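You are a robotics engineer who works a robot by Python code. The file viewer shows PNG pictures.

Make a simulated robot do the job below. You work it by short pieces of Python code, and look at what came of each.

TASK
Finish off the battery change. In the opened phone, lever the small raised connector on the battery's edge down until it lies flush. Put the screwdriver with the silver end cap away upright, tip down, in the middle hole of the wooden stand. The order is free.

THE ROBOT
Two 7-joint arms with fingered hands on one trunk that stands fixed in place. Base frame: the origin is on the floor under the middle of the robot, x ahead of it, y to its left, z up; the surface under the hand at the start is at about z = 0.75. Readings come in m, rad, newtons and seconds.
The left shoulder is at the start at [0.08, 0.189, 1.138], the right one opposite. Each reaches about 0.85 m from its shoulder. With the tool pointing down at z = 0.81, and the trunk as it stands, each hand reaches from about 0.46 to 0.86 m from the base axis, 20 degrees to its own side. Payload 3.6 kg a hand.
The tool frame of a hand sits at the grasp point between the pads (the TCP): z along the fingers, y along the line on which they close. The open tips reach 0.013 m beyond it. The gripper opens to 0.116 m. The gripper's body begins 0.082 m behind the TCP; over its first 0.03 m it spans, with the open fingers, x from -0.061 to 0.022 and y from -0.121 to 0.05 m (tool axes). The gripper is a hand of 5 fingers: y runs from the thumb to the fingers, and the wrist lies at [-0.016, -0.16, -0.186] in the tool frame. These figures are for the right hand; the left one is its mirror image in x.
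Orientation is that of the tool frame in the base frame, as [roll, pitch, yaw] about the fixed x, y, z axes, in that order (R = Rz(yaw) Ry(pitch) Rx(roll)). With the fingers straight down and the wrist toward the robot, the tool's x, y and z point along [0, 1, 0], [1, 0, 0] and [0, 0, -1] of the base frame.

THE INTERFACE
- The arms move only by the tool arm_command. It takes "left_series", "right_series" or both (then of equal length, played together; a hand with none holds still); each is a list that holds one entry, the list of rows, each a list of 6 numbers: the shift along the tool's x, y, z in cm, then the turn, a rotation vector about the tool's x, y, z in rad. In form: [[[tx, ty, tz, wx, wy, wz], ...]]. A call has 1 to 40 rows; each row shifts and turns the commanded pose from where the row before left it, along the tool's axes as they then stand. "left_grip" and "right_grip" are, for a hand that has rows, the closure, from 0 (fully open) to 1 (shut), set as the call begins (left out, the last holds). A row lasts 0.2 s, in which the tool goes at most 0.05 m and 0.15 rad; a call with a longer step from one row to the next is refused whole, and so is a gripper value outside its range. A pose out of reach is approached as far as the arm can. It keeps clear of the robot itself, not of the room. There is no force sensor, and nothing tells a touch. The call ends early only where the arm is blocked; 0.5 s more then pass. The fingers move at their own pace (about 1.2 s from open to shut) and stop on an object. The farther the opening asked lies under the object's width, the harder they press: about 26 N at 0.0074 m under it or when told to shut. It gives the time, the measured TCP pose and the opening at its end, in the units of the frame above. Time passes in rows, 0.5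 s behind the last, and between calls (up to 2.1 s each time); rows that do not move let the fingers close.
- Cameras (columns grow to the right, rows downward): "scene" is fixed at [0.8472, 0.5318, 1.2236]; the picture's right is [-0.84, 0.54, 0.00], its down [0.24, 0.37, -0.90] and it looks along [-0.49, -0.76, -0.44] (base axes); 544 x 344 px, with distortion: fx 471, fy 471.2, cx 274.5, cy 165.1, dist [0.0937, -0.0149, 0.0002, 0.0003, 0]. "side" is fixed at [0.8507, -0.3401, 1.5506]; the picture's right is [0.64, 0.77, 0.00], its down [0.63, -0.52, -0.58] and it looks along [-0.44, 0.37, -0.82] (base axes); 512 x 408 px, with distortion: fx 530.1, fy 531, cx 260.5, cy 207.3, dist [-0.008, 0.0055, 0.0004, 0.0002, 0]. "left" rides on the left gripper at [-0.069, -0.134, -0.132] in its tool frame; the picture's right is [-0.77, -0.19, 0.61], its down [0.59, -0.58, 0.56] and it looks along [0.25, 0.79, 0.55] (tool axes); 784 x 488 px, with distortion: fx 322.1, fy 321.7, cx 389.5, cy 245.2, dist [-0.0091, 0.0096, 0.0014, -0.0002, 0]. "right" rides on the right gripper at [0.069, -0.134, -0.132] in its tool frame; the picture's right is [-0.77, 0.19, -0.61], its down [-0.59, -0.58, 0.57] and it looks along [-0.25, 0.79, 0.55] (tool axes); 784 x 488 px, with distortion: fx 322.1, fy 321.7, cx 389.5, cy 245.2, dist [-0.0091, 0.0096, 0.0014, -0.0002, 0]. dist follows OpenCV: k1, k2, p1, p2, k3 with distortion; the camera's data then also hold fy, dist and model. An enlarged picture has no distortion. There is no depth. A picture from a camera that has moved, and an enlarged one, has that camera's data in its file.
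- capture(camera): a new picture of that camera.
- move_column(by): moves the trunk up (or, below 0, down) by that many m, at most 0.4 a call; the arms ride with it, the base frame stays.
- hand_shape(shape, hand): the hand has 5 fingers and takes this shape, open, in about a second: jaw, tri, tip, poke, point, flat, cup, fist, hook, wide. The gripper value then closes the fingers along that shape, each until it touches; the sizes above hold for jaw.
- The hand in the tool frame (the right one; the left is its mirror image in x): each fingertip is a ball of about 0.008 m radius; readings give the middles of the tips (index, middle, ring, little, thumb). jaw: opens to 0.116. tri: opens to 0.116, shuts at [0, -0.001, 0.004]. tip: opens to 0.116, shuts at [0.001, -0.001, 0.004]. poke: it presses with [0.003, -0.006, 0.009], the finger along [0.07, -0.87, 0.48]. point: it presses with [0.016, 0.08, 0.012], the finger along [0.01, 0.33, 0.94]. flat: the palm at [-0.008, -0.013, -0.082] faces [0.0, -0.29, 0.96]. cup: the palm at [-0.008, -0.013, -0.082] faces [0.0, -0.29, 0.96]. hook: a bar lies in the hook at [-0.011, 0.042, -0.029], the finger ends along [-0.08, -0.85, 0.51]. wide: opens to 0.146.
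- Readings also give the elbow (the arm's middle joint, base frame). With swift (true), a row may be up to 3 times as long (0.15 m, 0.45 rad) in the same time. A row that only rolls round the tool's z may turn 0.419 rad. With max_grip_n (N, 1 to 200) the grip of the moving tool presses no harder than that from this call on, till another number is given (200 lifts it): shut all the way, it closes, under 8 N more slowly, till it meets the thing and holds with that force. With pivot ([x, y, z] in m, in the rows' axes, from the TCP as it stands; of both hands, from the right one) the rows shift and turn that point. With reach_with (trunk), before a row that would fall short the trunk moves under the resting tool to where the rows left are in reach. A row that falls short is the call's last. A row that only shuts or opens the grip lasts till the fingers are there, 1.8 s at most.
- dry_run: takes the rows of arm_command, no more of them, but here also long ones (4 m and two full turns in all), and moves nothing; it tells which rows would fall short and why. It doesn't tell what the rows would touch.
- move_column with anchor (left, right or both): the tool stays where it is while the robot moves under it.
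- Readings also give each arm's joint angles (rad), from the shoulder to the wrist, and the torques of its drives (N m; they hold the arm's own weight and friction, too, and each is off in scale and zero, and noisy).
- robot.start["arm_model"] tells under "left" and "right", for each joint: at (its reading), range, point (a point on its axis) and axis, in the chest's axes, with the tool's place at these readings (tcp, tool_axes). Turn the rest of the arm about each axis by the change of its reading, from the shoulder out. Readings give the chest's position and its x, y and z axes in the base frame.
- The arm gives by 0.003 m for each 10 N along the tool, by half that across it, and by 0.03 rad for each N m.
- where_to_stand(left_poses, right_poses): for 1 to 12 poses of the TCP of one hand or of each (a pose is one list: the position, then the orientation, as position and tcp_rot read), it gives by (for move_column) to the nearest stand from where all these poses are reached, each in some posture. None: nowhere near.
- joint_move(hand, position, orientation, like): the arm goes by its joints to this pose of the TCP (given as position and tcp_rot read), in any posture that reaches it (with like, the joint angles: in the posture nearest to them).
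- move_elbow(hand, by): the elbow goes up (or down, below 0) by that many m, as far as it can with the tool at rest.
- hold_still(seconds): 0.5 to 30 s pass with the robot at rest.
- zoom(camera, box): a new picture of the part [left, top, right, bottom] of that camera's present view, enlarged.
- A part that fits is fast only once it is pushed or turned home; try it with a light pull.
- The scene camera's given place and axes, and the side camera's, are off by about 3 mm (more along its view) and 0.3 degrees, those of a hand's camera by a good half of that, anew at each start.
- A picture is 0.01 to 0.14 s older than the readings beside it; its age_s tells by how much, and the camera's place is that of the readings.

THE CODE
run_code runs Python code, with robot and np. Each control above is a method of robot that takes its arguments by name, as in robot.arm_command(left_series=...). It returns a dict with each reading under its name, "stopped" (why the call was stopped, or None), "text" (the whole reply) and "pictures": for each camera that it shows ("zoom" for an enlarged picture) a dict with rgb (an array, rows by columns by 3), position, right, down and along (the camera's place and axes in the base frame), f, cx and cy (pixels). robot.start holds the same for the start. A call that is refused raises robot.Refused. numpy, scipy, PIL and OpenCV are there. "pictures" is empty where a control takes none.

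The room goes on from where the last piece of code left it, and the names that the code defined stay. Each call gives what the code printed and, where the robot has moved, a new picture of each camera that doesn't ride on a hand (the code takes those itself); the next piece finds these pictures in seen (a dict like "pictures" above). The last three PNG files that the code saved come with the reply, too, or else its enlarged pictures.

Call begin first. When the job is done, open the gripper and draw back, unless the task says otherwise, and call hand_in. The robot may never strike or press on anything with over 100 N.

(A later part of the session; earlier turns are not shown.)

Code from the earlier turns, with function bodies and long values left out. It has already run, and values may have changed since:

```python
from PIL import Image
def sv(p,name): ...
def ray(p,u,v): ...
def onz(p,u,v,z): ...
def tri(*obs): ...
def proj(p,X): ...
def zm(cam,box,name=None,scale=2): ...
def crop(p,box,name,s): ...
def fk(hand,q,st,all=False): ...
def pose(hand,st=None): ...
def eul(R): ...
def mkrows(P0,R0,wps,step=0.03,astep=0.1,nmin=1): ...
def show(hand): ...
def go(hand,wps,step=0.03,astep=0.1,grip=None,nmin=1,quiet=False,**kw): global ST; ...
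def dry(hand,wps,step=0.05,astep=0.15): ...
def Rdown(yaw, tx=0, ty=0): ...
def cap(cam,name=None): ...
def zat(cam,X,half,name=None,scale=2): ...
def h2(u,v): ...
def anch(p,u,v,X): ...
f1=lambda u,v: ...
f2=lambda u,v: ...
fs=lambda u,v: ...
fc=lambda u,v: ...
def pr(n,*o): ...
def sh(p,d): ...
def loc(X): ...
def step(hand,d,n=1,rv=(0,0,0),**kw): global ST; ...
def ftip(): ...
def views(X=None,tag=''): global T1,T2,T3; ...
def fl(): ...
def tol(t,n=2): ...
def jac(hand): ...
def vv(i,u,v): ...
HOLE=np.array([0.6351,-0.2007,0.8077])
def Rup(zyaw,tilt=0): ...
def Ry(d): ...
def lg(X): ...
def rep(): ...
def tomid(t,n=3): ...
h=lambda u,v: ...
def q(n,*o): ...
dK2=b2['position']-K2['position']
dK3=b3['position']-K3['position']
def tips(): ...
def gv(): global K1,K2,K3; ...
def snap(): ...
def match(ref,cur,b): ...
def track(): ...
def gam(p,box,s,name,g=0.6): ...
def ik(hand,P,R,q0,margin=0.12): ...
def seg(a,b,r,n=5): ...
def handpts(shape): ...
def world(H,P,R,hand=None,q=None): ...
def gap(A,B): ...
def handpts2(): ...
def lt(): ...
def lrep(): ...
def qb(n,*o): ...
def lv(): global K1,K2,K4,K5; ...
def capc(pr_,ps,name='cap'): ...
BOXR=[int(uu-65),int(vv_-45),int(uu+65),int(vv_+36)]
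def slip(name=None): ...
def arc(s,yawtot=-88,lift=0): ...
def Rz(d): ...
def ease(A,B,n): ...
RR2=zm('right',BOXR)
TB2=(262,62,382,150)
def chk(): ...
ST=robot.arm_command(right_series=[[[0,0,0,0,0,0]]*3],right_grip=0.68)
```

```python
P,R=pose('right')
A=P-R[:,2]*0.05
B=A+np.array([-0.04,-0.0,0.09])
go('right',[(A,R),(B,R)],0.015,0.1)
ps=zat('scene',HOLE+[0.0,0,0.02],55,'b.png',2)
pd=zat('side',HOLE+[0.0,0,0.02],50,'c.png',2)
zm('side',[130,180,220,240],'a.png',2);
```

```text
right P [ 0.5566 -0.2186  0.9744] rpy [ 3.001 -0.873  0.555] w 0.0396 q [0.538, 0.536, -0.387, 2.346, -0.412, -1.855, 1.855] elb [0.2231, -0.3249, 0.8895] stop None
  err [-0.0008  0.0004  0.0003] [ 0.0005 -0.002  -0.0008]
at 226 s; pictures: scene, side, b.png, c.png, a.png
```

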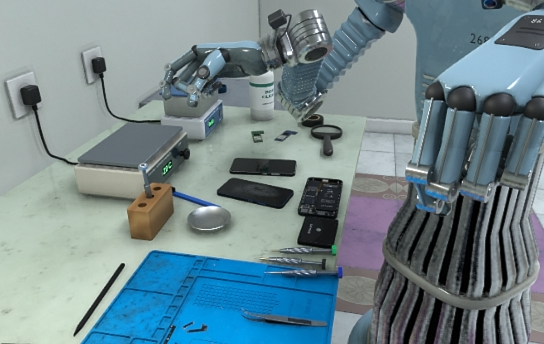

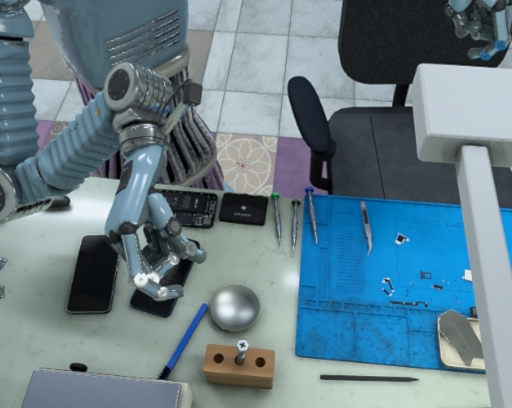

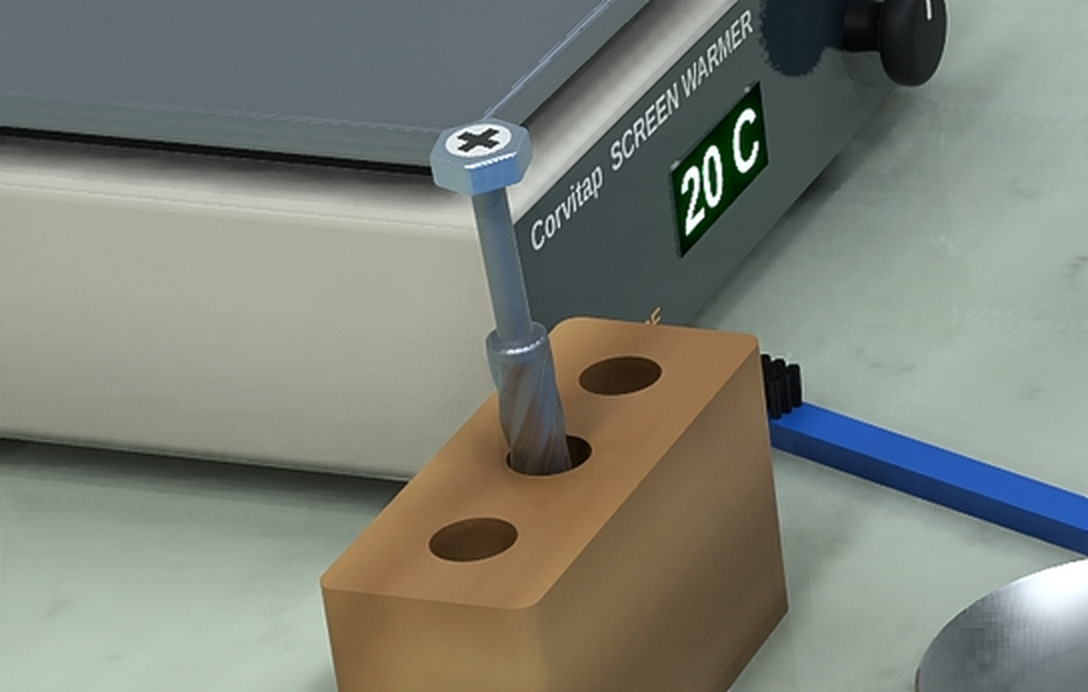

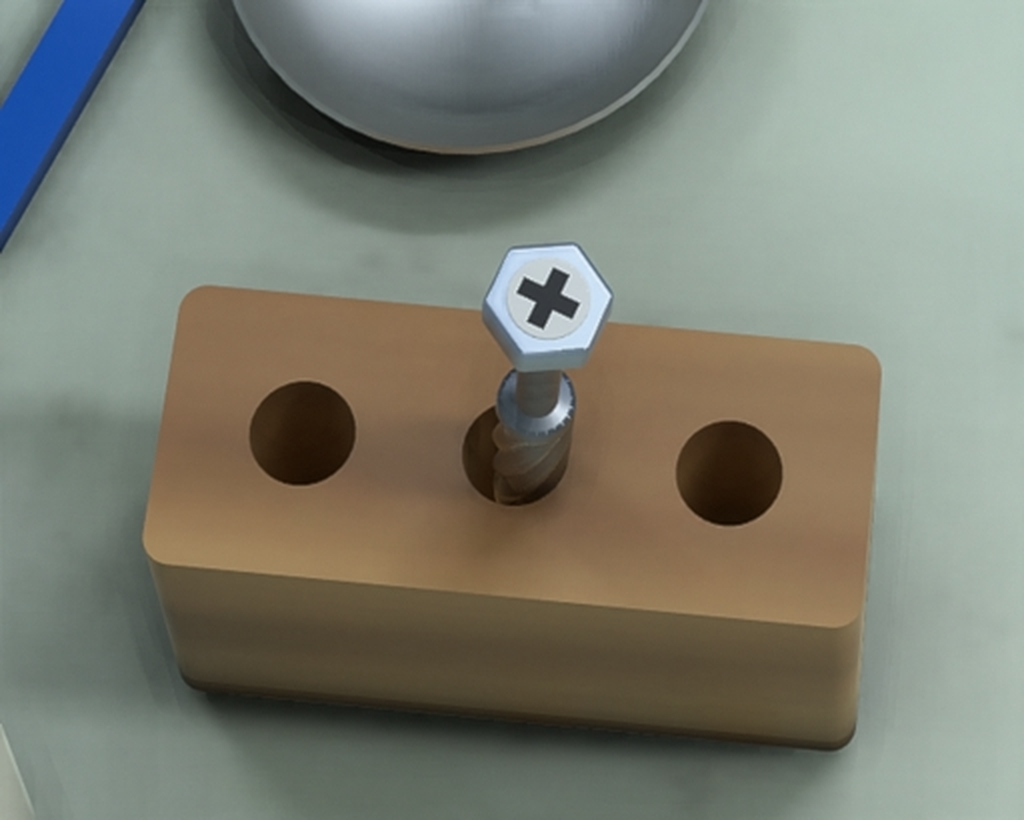

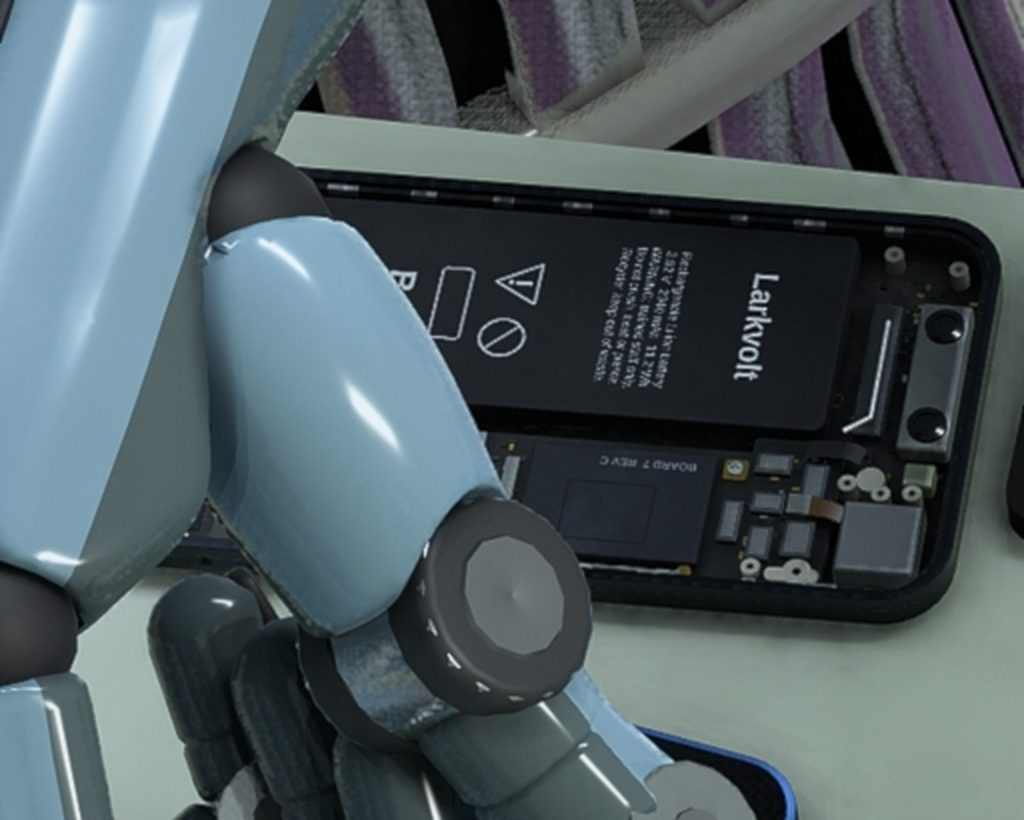

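```python
Xc,e=tri((sh(ps,dK2),*h(478,140)),(sh(pd,dK3),*h(548,298)));print('cap',Xc,e)
Xe,e=tri((sh(ps,dK2),*h(516,338)),(sh(pd,dK3),*h(536,402)));print('shoulder',Xe,e)
Xh,e=tri((sh(ps,dK2),*h(549,455)),(sh(pd,dK3),*h(516,453)));print('hole',Xh,e)
ax=(Xc-Xe)/np.linalg.norm(Xc-Xe);print('lean',np.degrees(np.arccos(ax[2])),'tip',Xc-ax*0.118,'depth',Xh[2]-(Xc-ax*0.118)[2])
P,R=pose('right')
W=[(np.array([0.55,-0.36,1.06]),R)]
dry('right',W)
go('right',W,0.025,0.1,grip=0.0)
pd2=zm('side',[130,180,220,240],'a.png',2)
pd3=zat('side',np.array([0.314,-0.130,0.7555]),16,'b.png',2)
ps3=zat('scene',np.array([0.314,-0.130,0.7555]),16,'c.png',2)
```

```text
cap [ 0.6408 -0.1975  0.8723] [0.0008, 0.0008]
shoulder [ 0.6385 -0.1993  0.8324] [0.0006, 0.0006]
hole [ 0.635  -0.201   0.8071] [0.0007, 0.0007]
lean 4.16879923277674 tip [ 0.6341 -0.2029  0.7546] depth 0.05257740905264052
every row is in reach
right fingertips at the last pose, as now bent (base frame): [[0.566, -0.383, 1.059], [0.508, -0.359, 1.078], [0.488, -0.362, 1.071], [0.474, -0.365, 1.068], [0.543, -0.334, 1.055]]
right P [ 0.5503 -0.3594  1.0598] rpy [ 3.002 -0.872  0.557] w 0.116 q [0.468, 0.789, 0.168, 2.37, 0.098, -1.754, 1.667] elb [0.192, -0.4048, 0.9377] stop None
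  err [ 0.0003  0.0006 -0.0002] [0.     0.0012 0.0028]
at 228 s; pictures: scene, side, a.png, b.png, c.png
```

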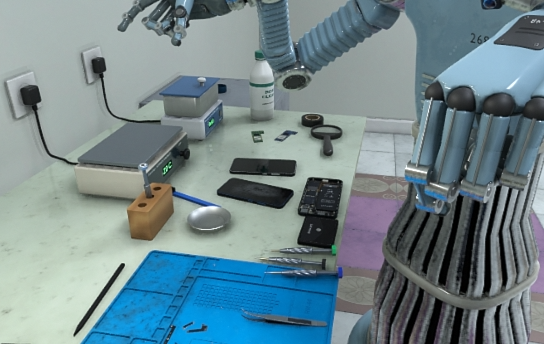

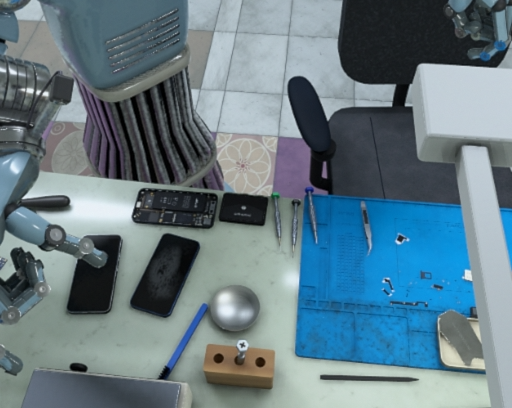

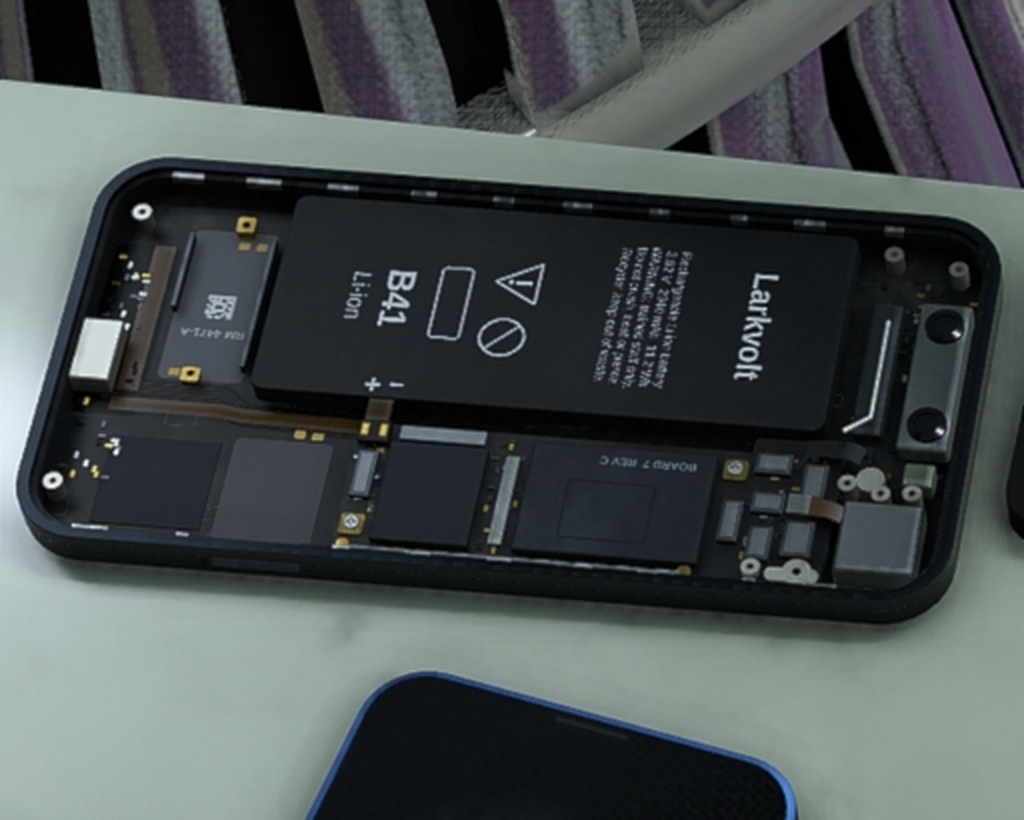

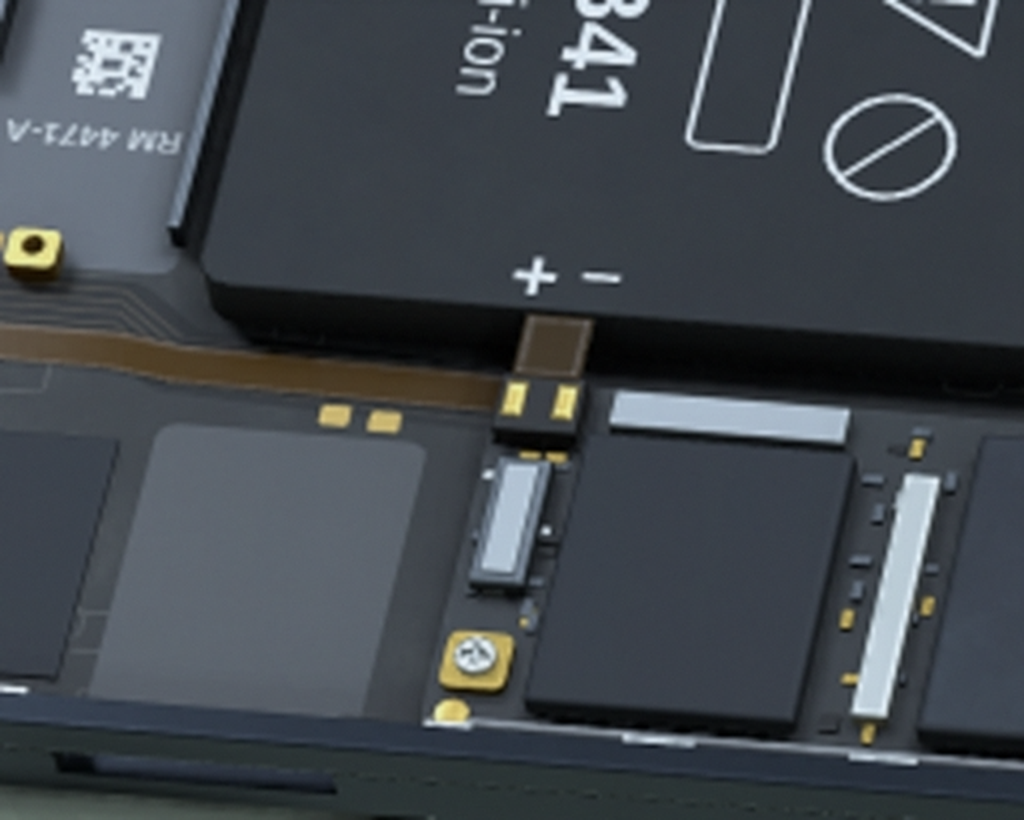

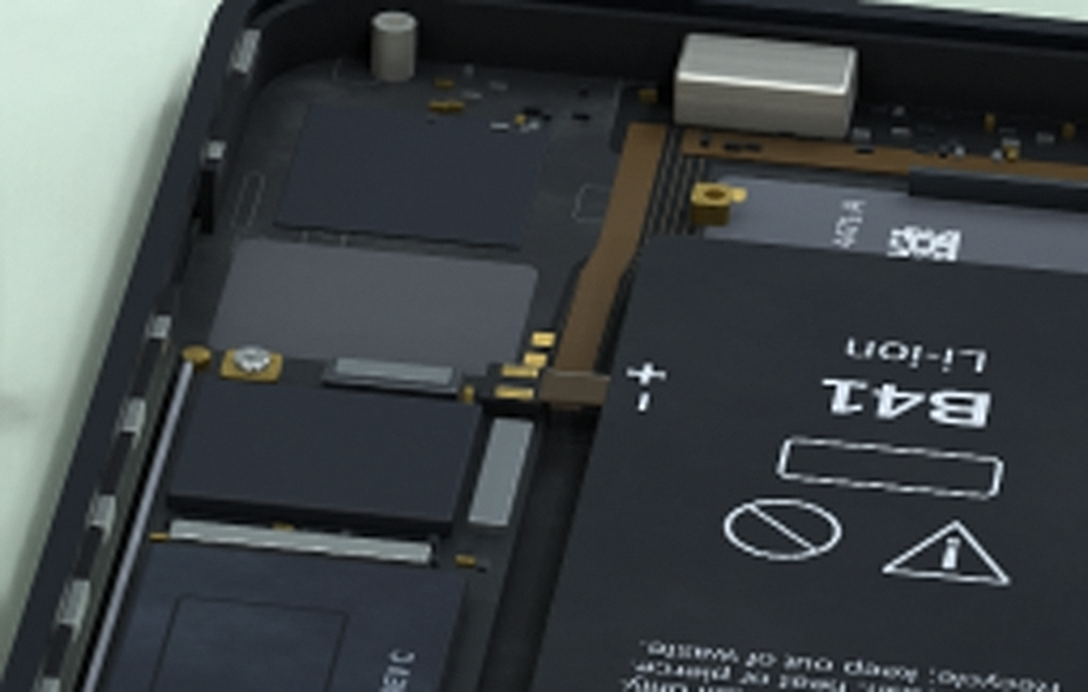

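```python
ST=robot.hand_shape(shape='jaw',hand='left')
ST=robot.hold_still(seconds=3)
print(ST['left_width'],ST['right_width'],ST['left_position'],ST['right_position'])
for cam,name in (('side','a.png'),('scene','b.png')):
    a=robot.start['pictures'][cam]['rgb'];b=cap(cam)['rgb']
    im=Image.fromarray(np.hstack([a,b]));im.resize((int(im.width*1.6),int(im.height*1.6)),Image.LANCZOS).save(name)
zat('scene',HOLE+[0.0,0,0.02],55,'c.png',2);
```

```text
0.1158 0.116 [0.5519, 0.3279, 1.0294] [0.5501, -0.3591, 1.0596]
at 232 s; pictures: scene, side, a.png, b.png, c.png
```

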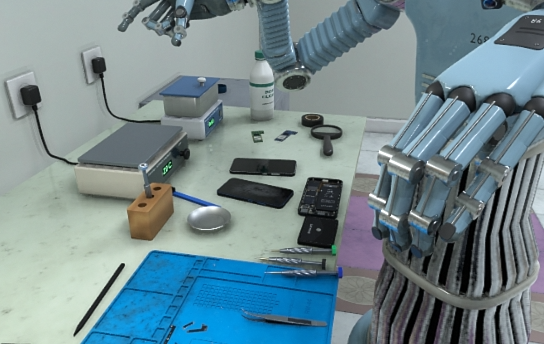

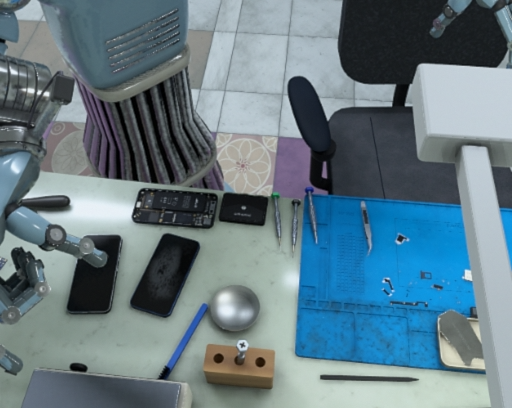

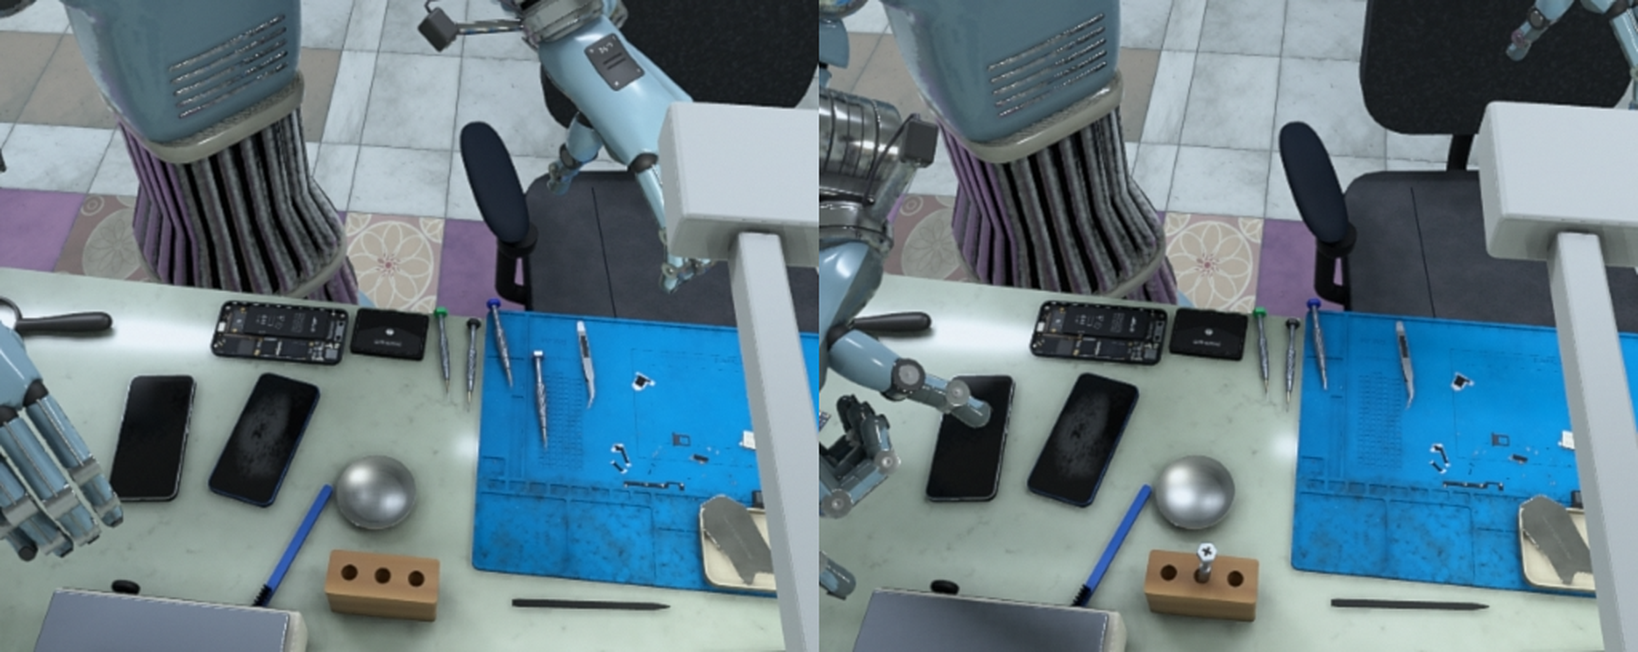

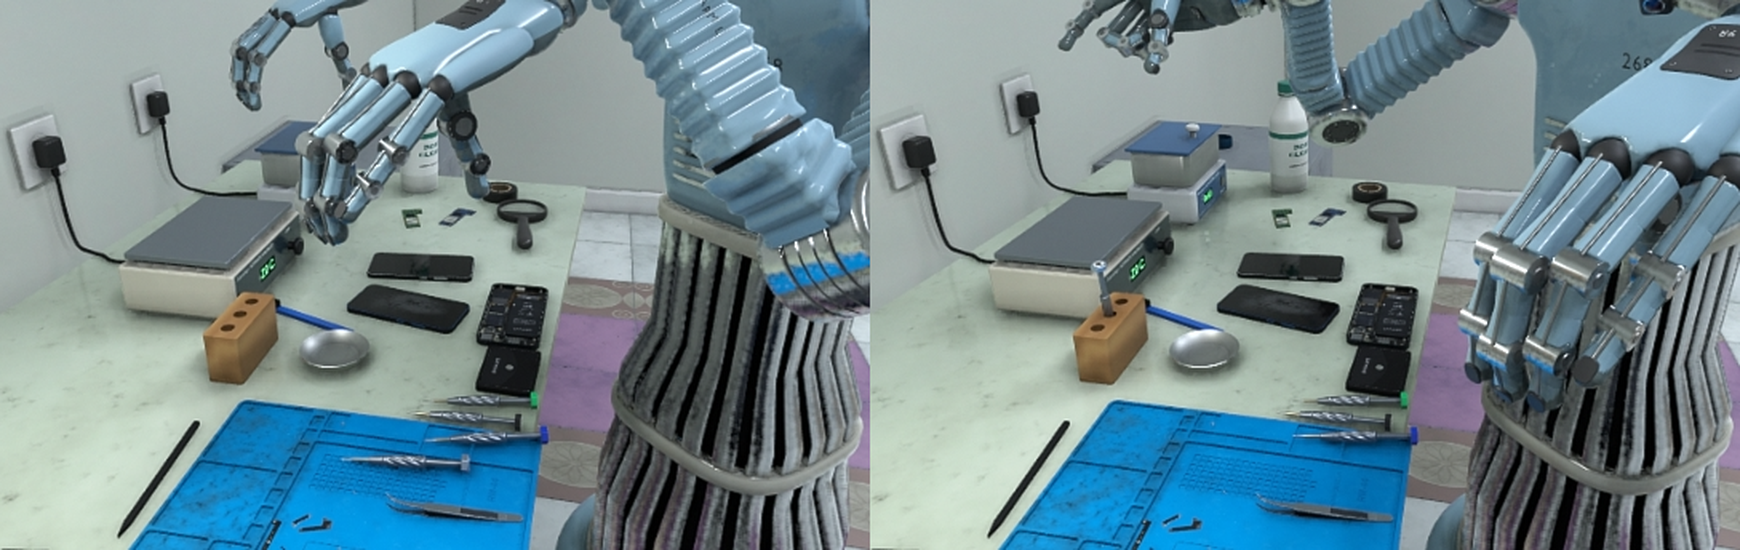

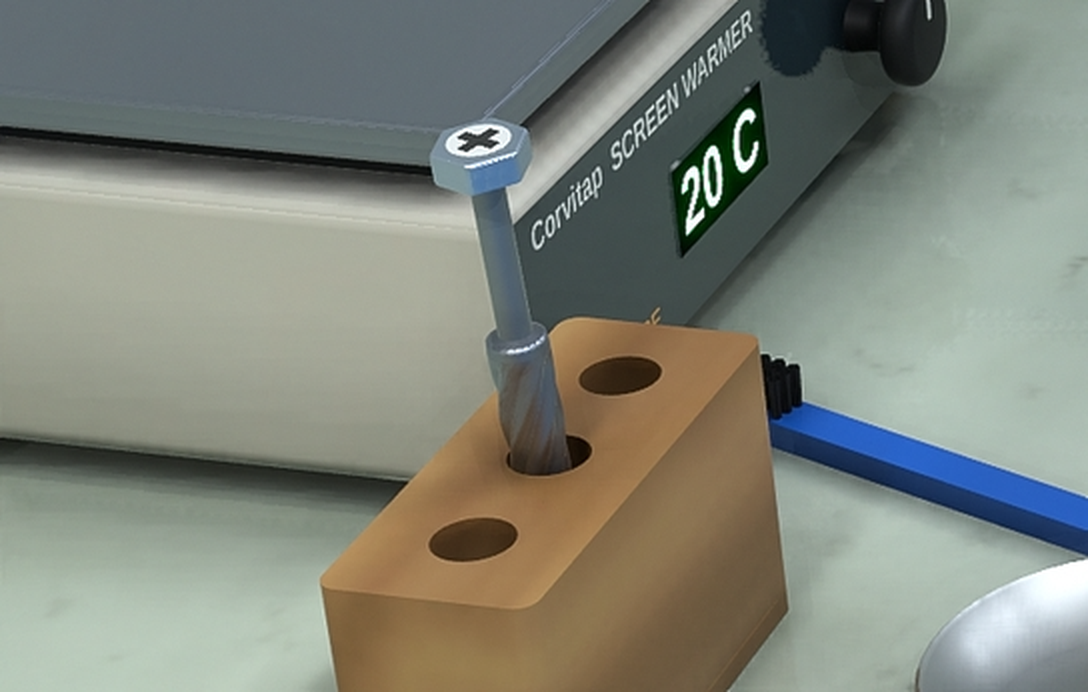

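Request:
hand_in()

```text
Handed in.
```

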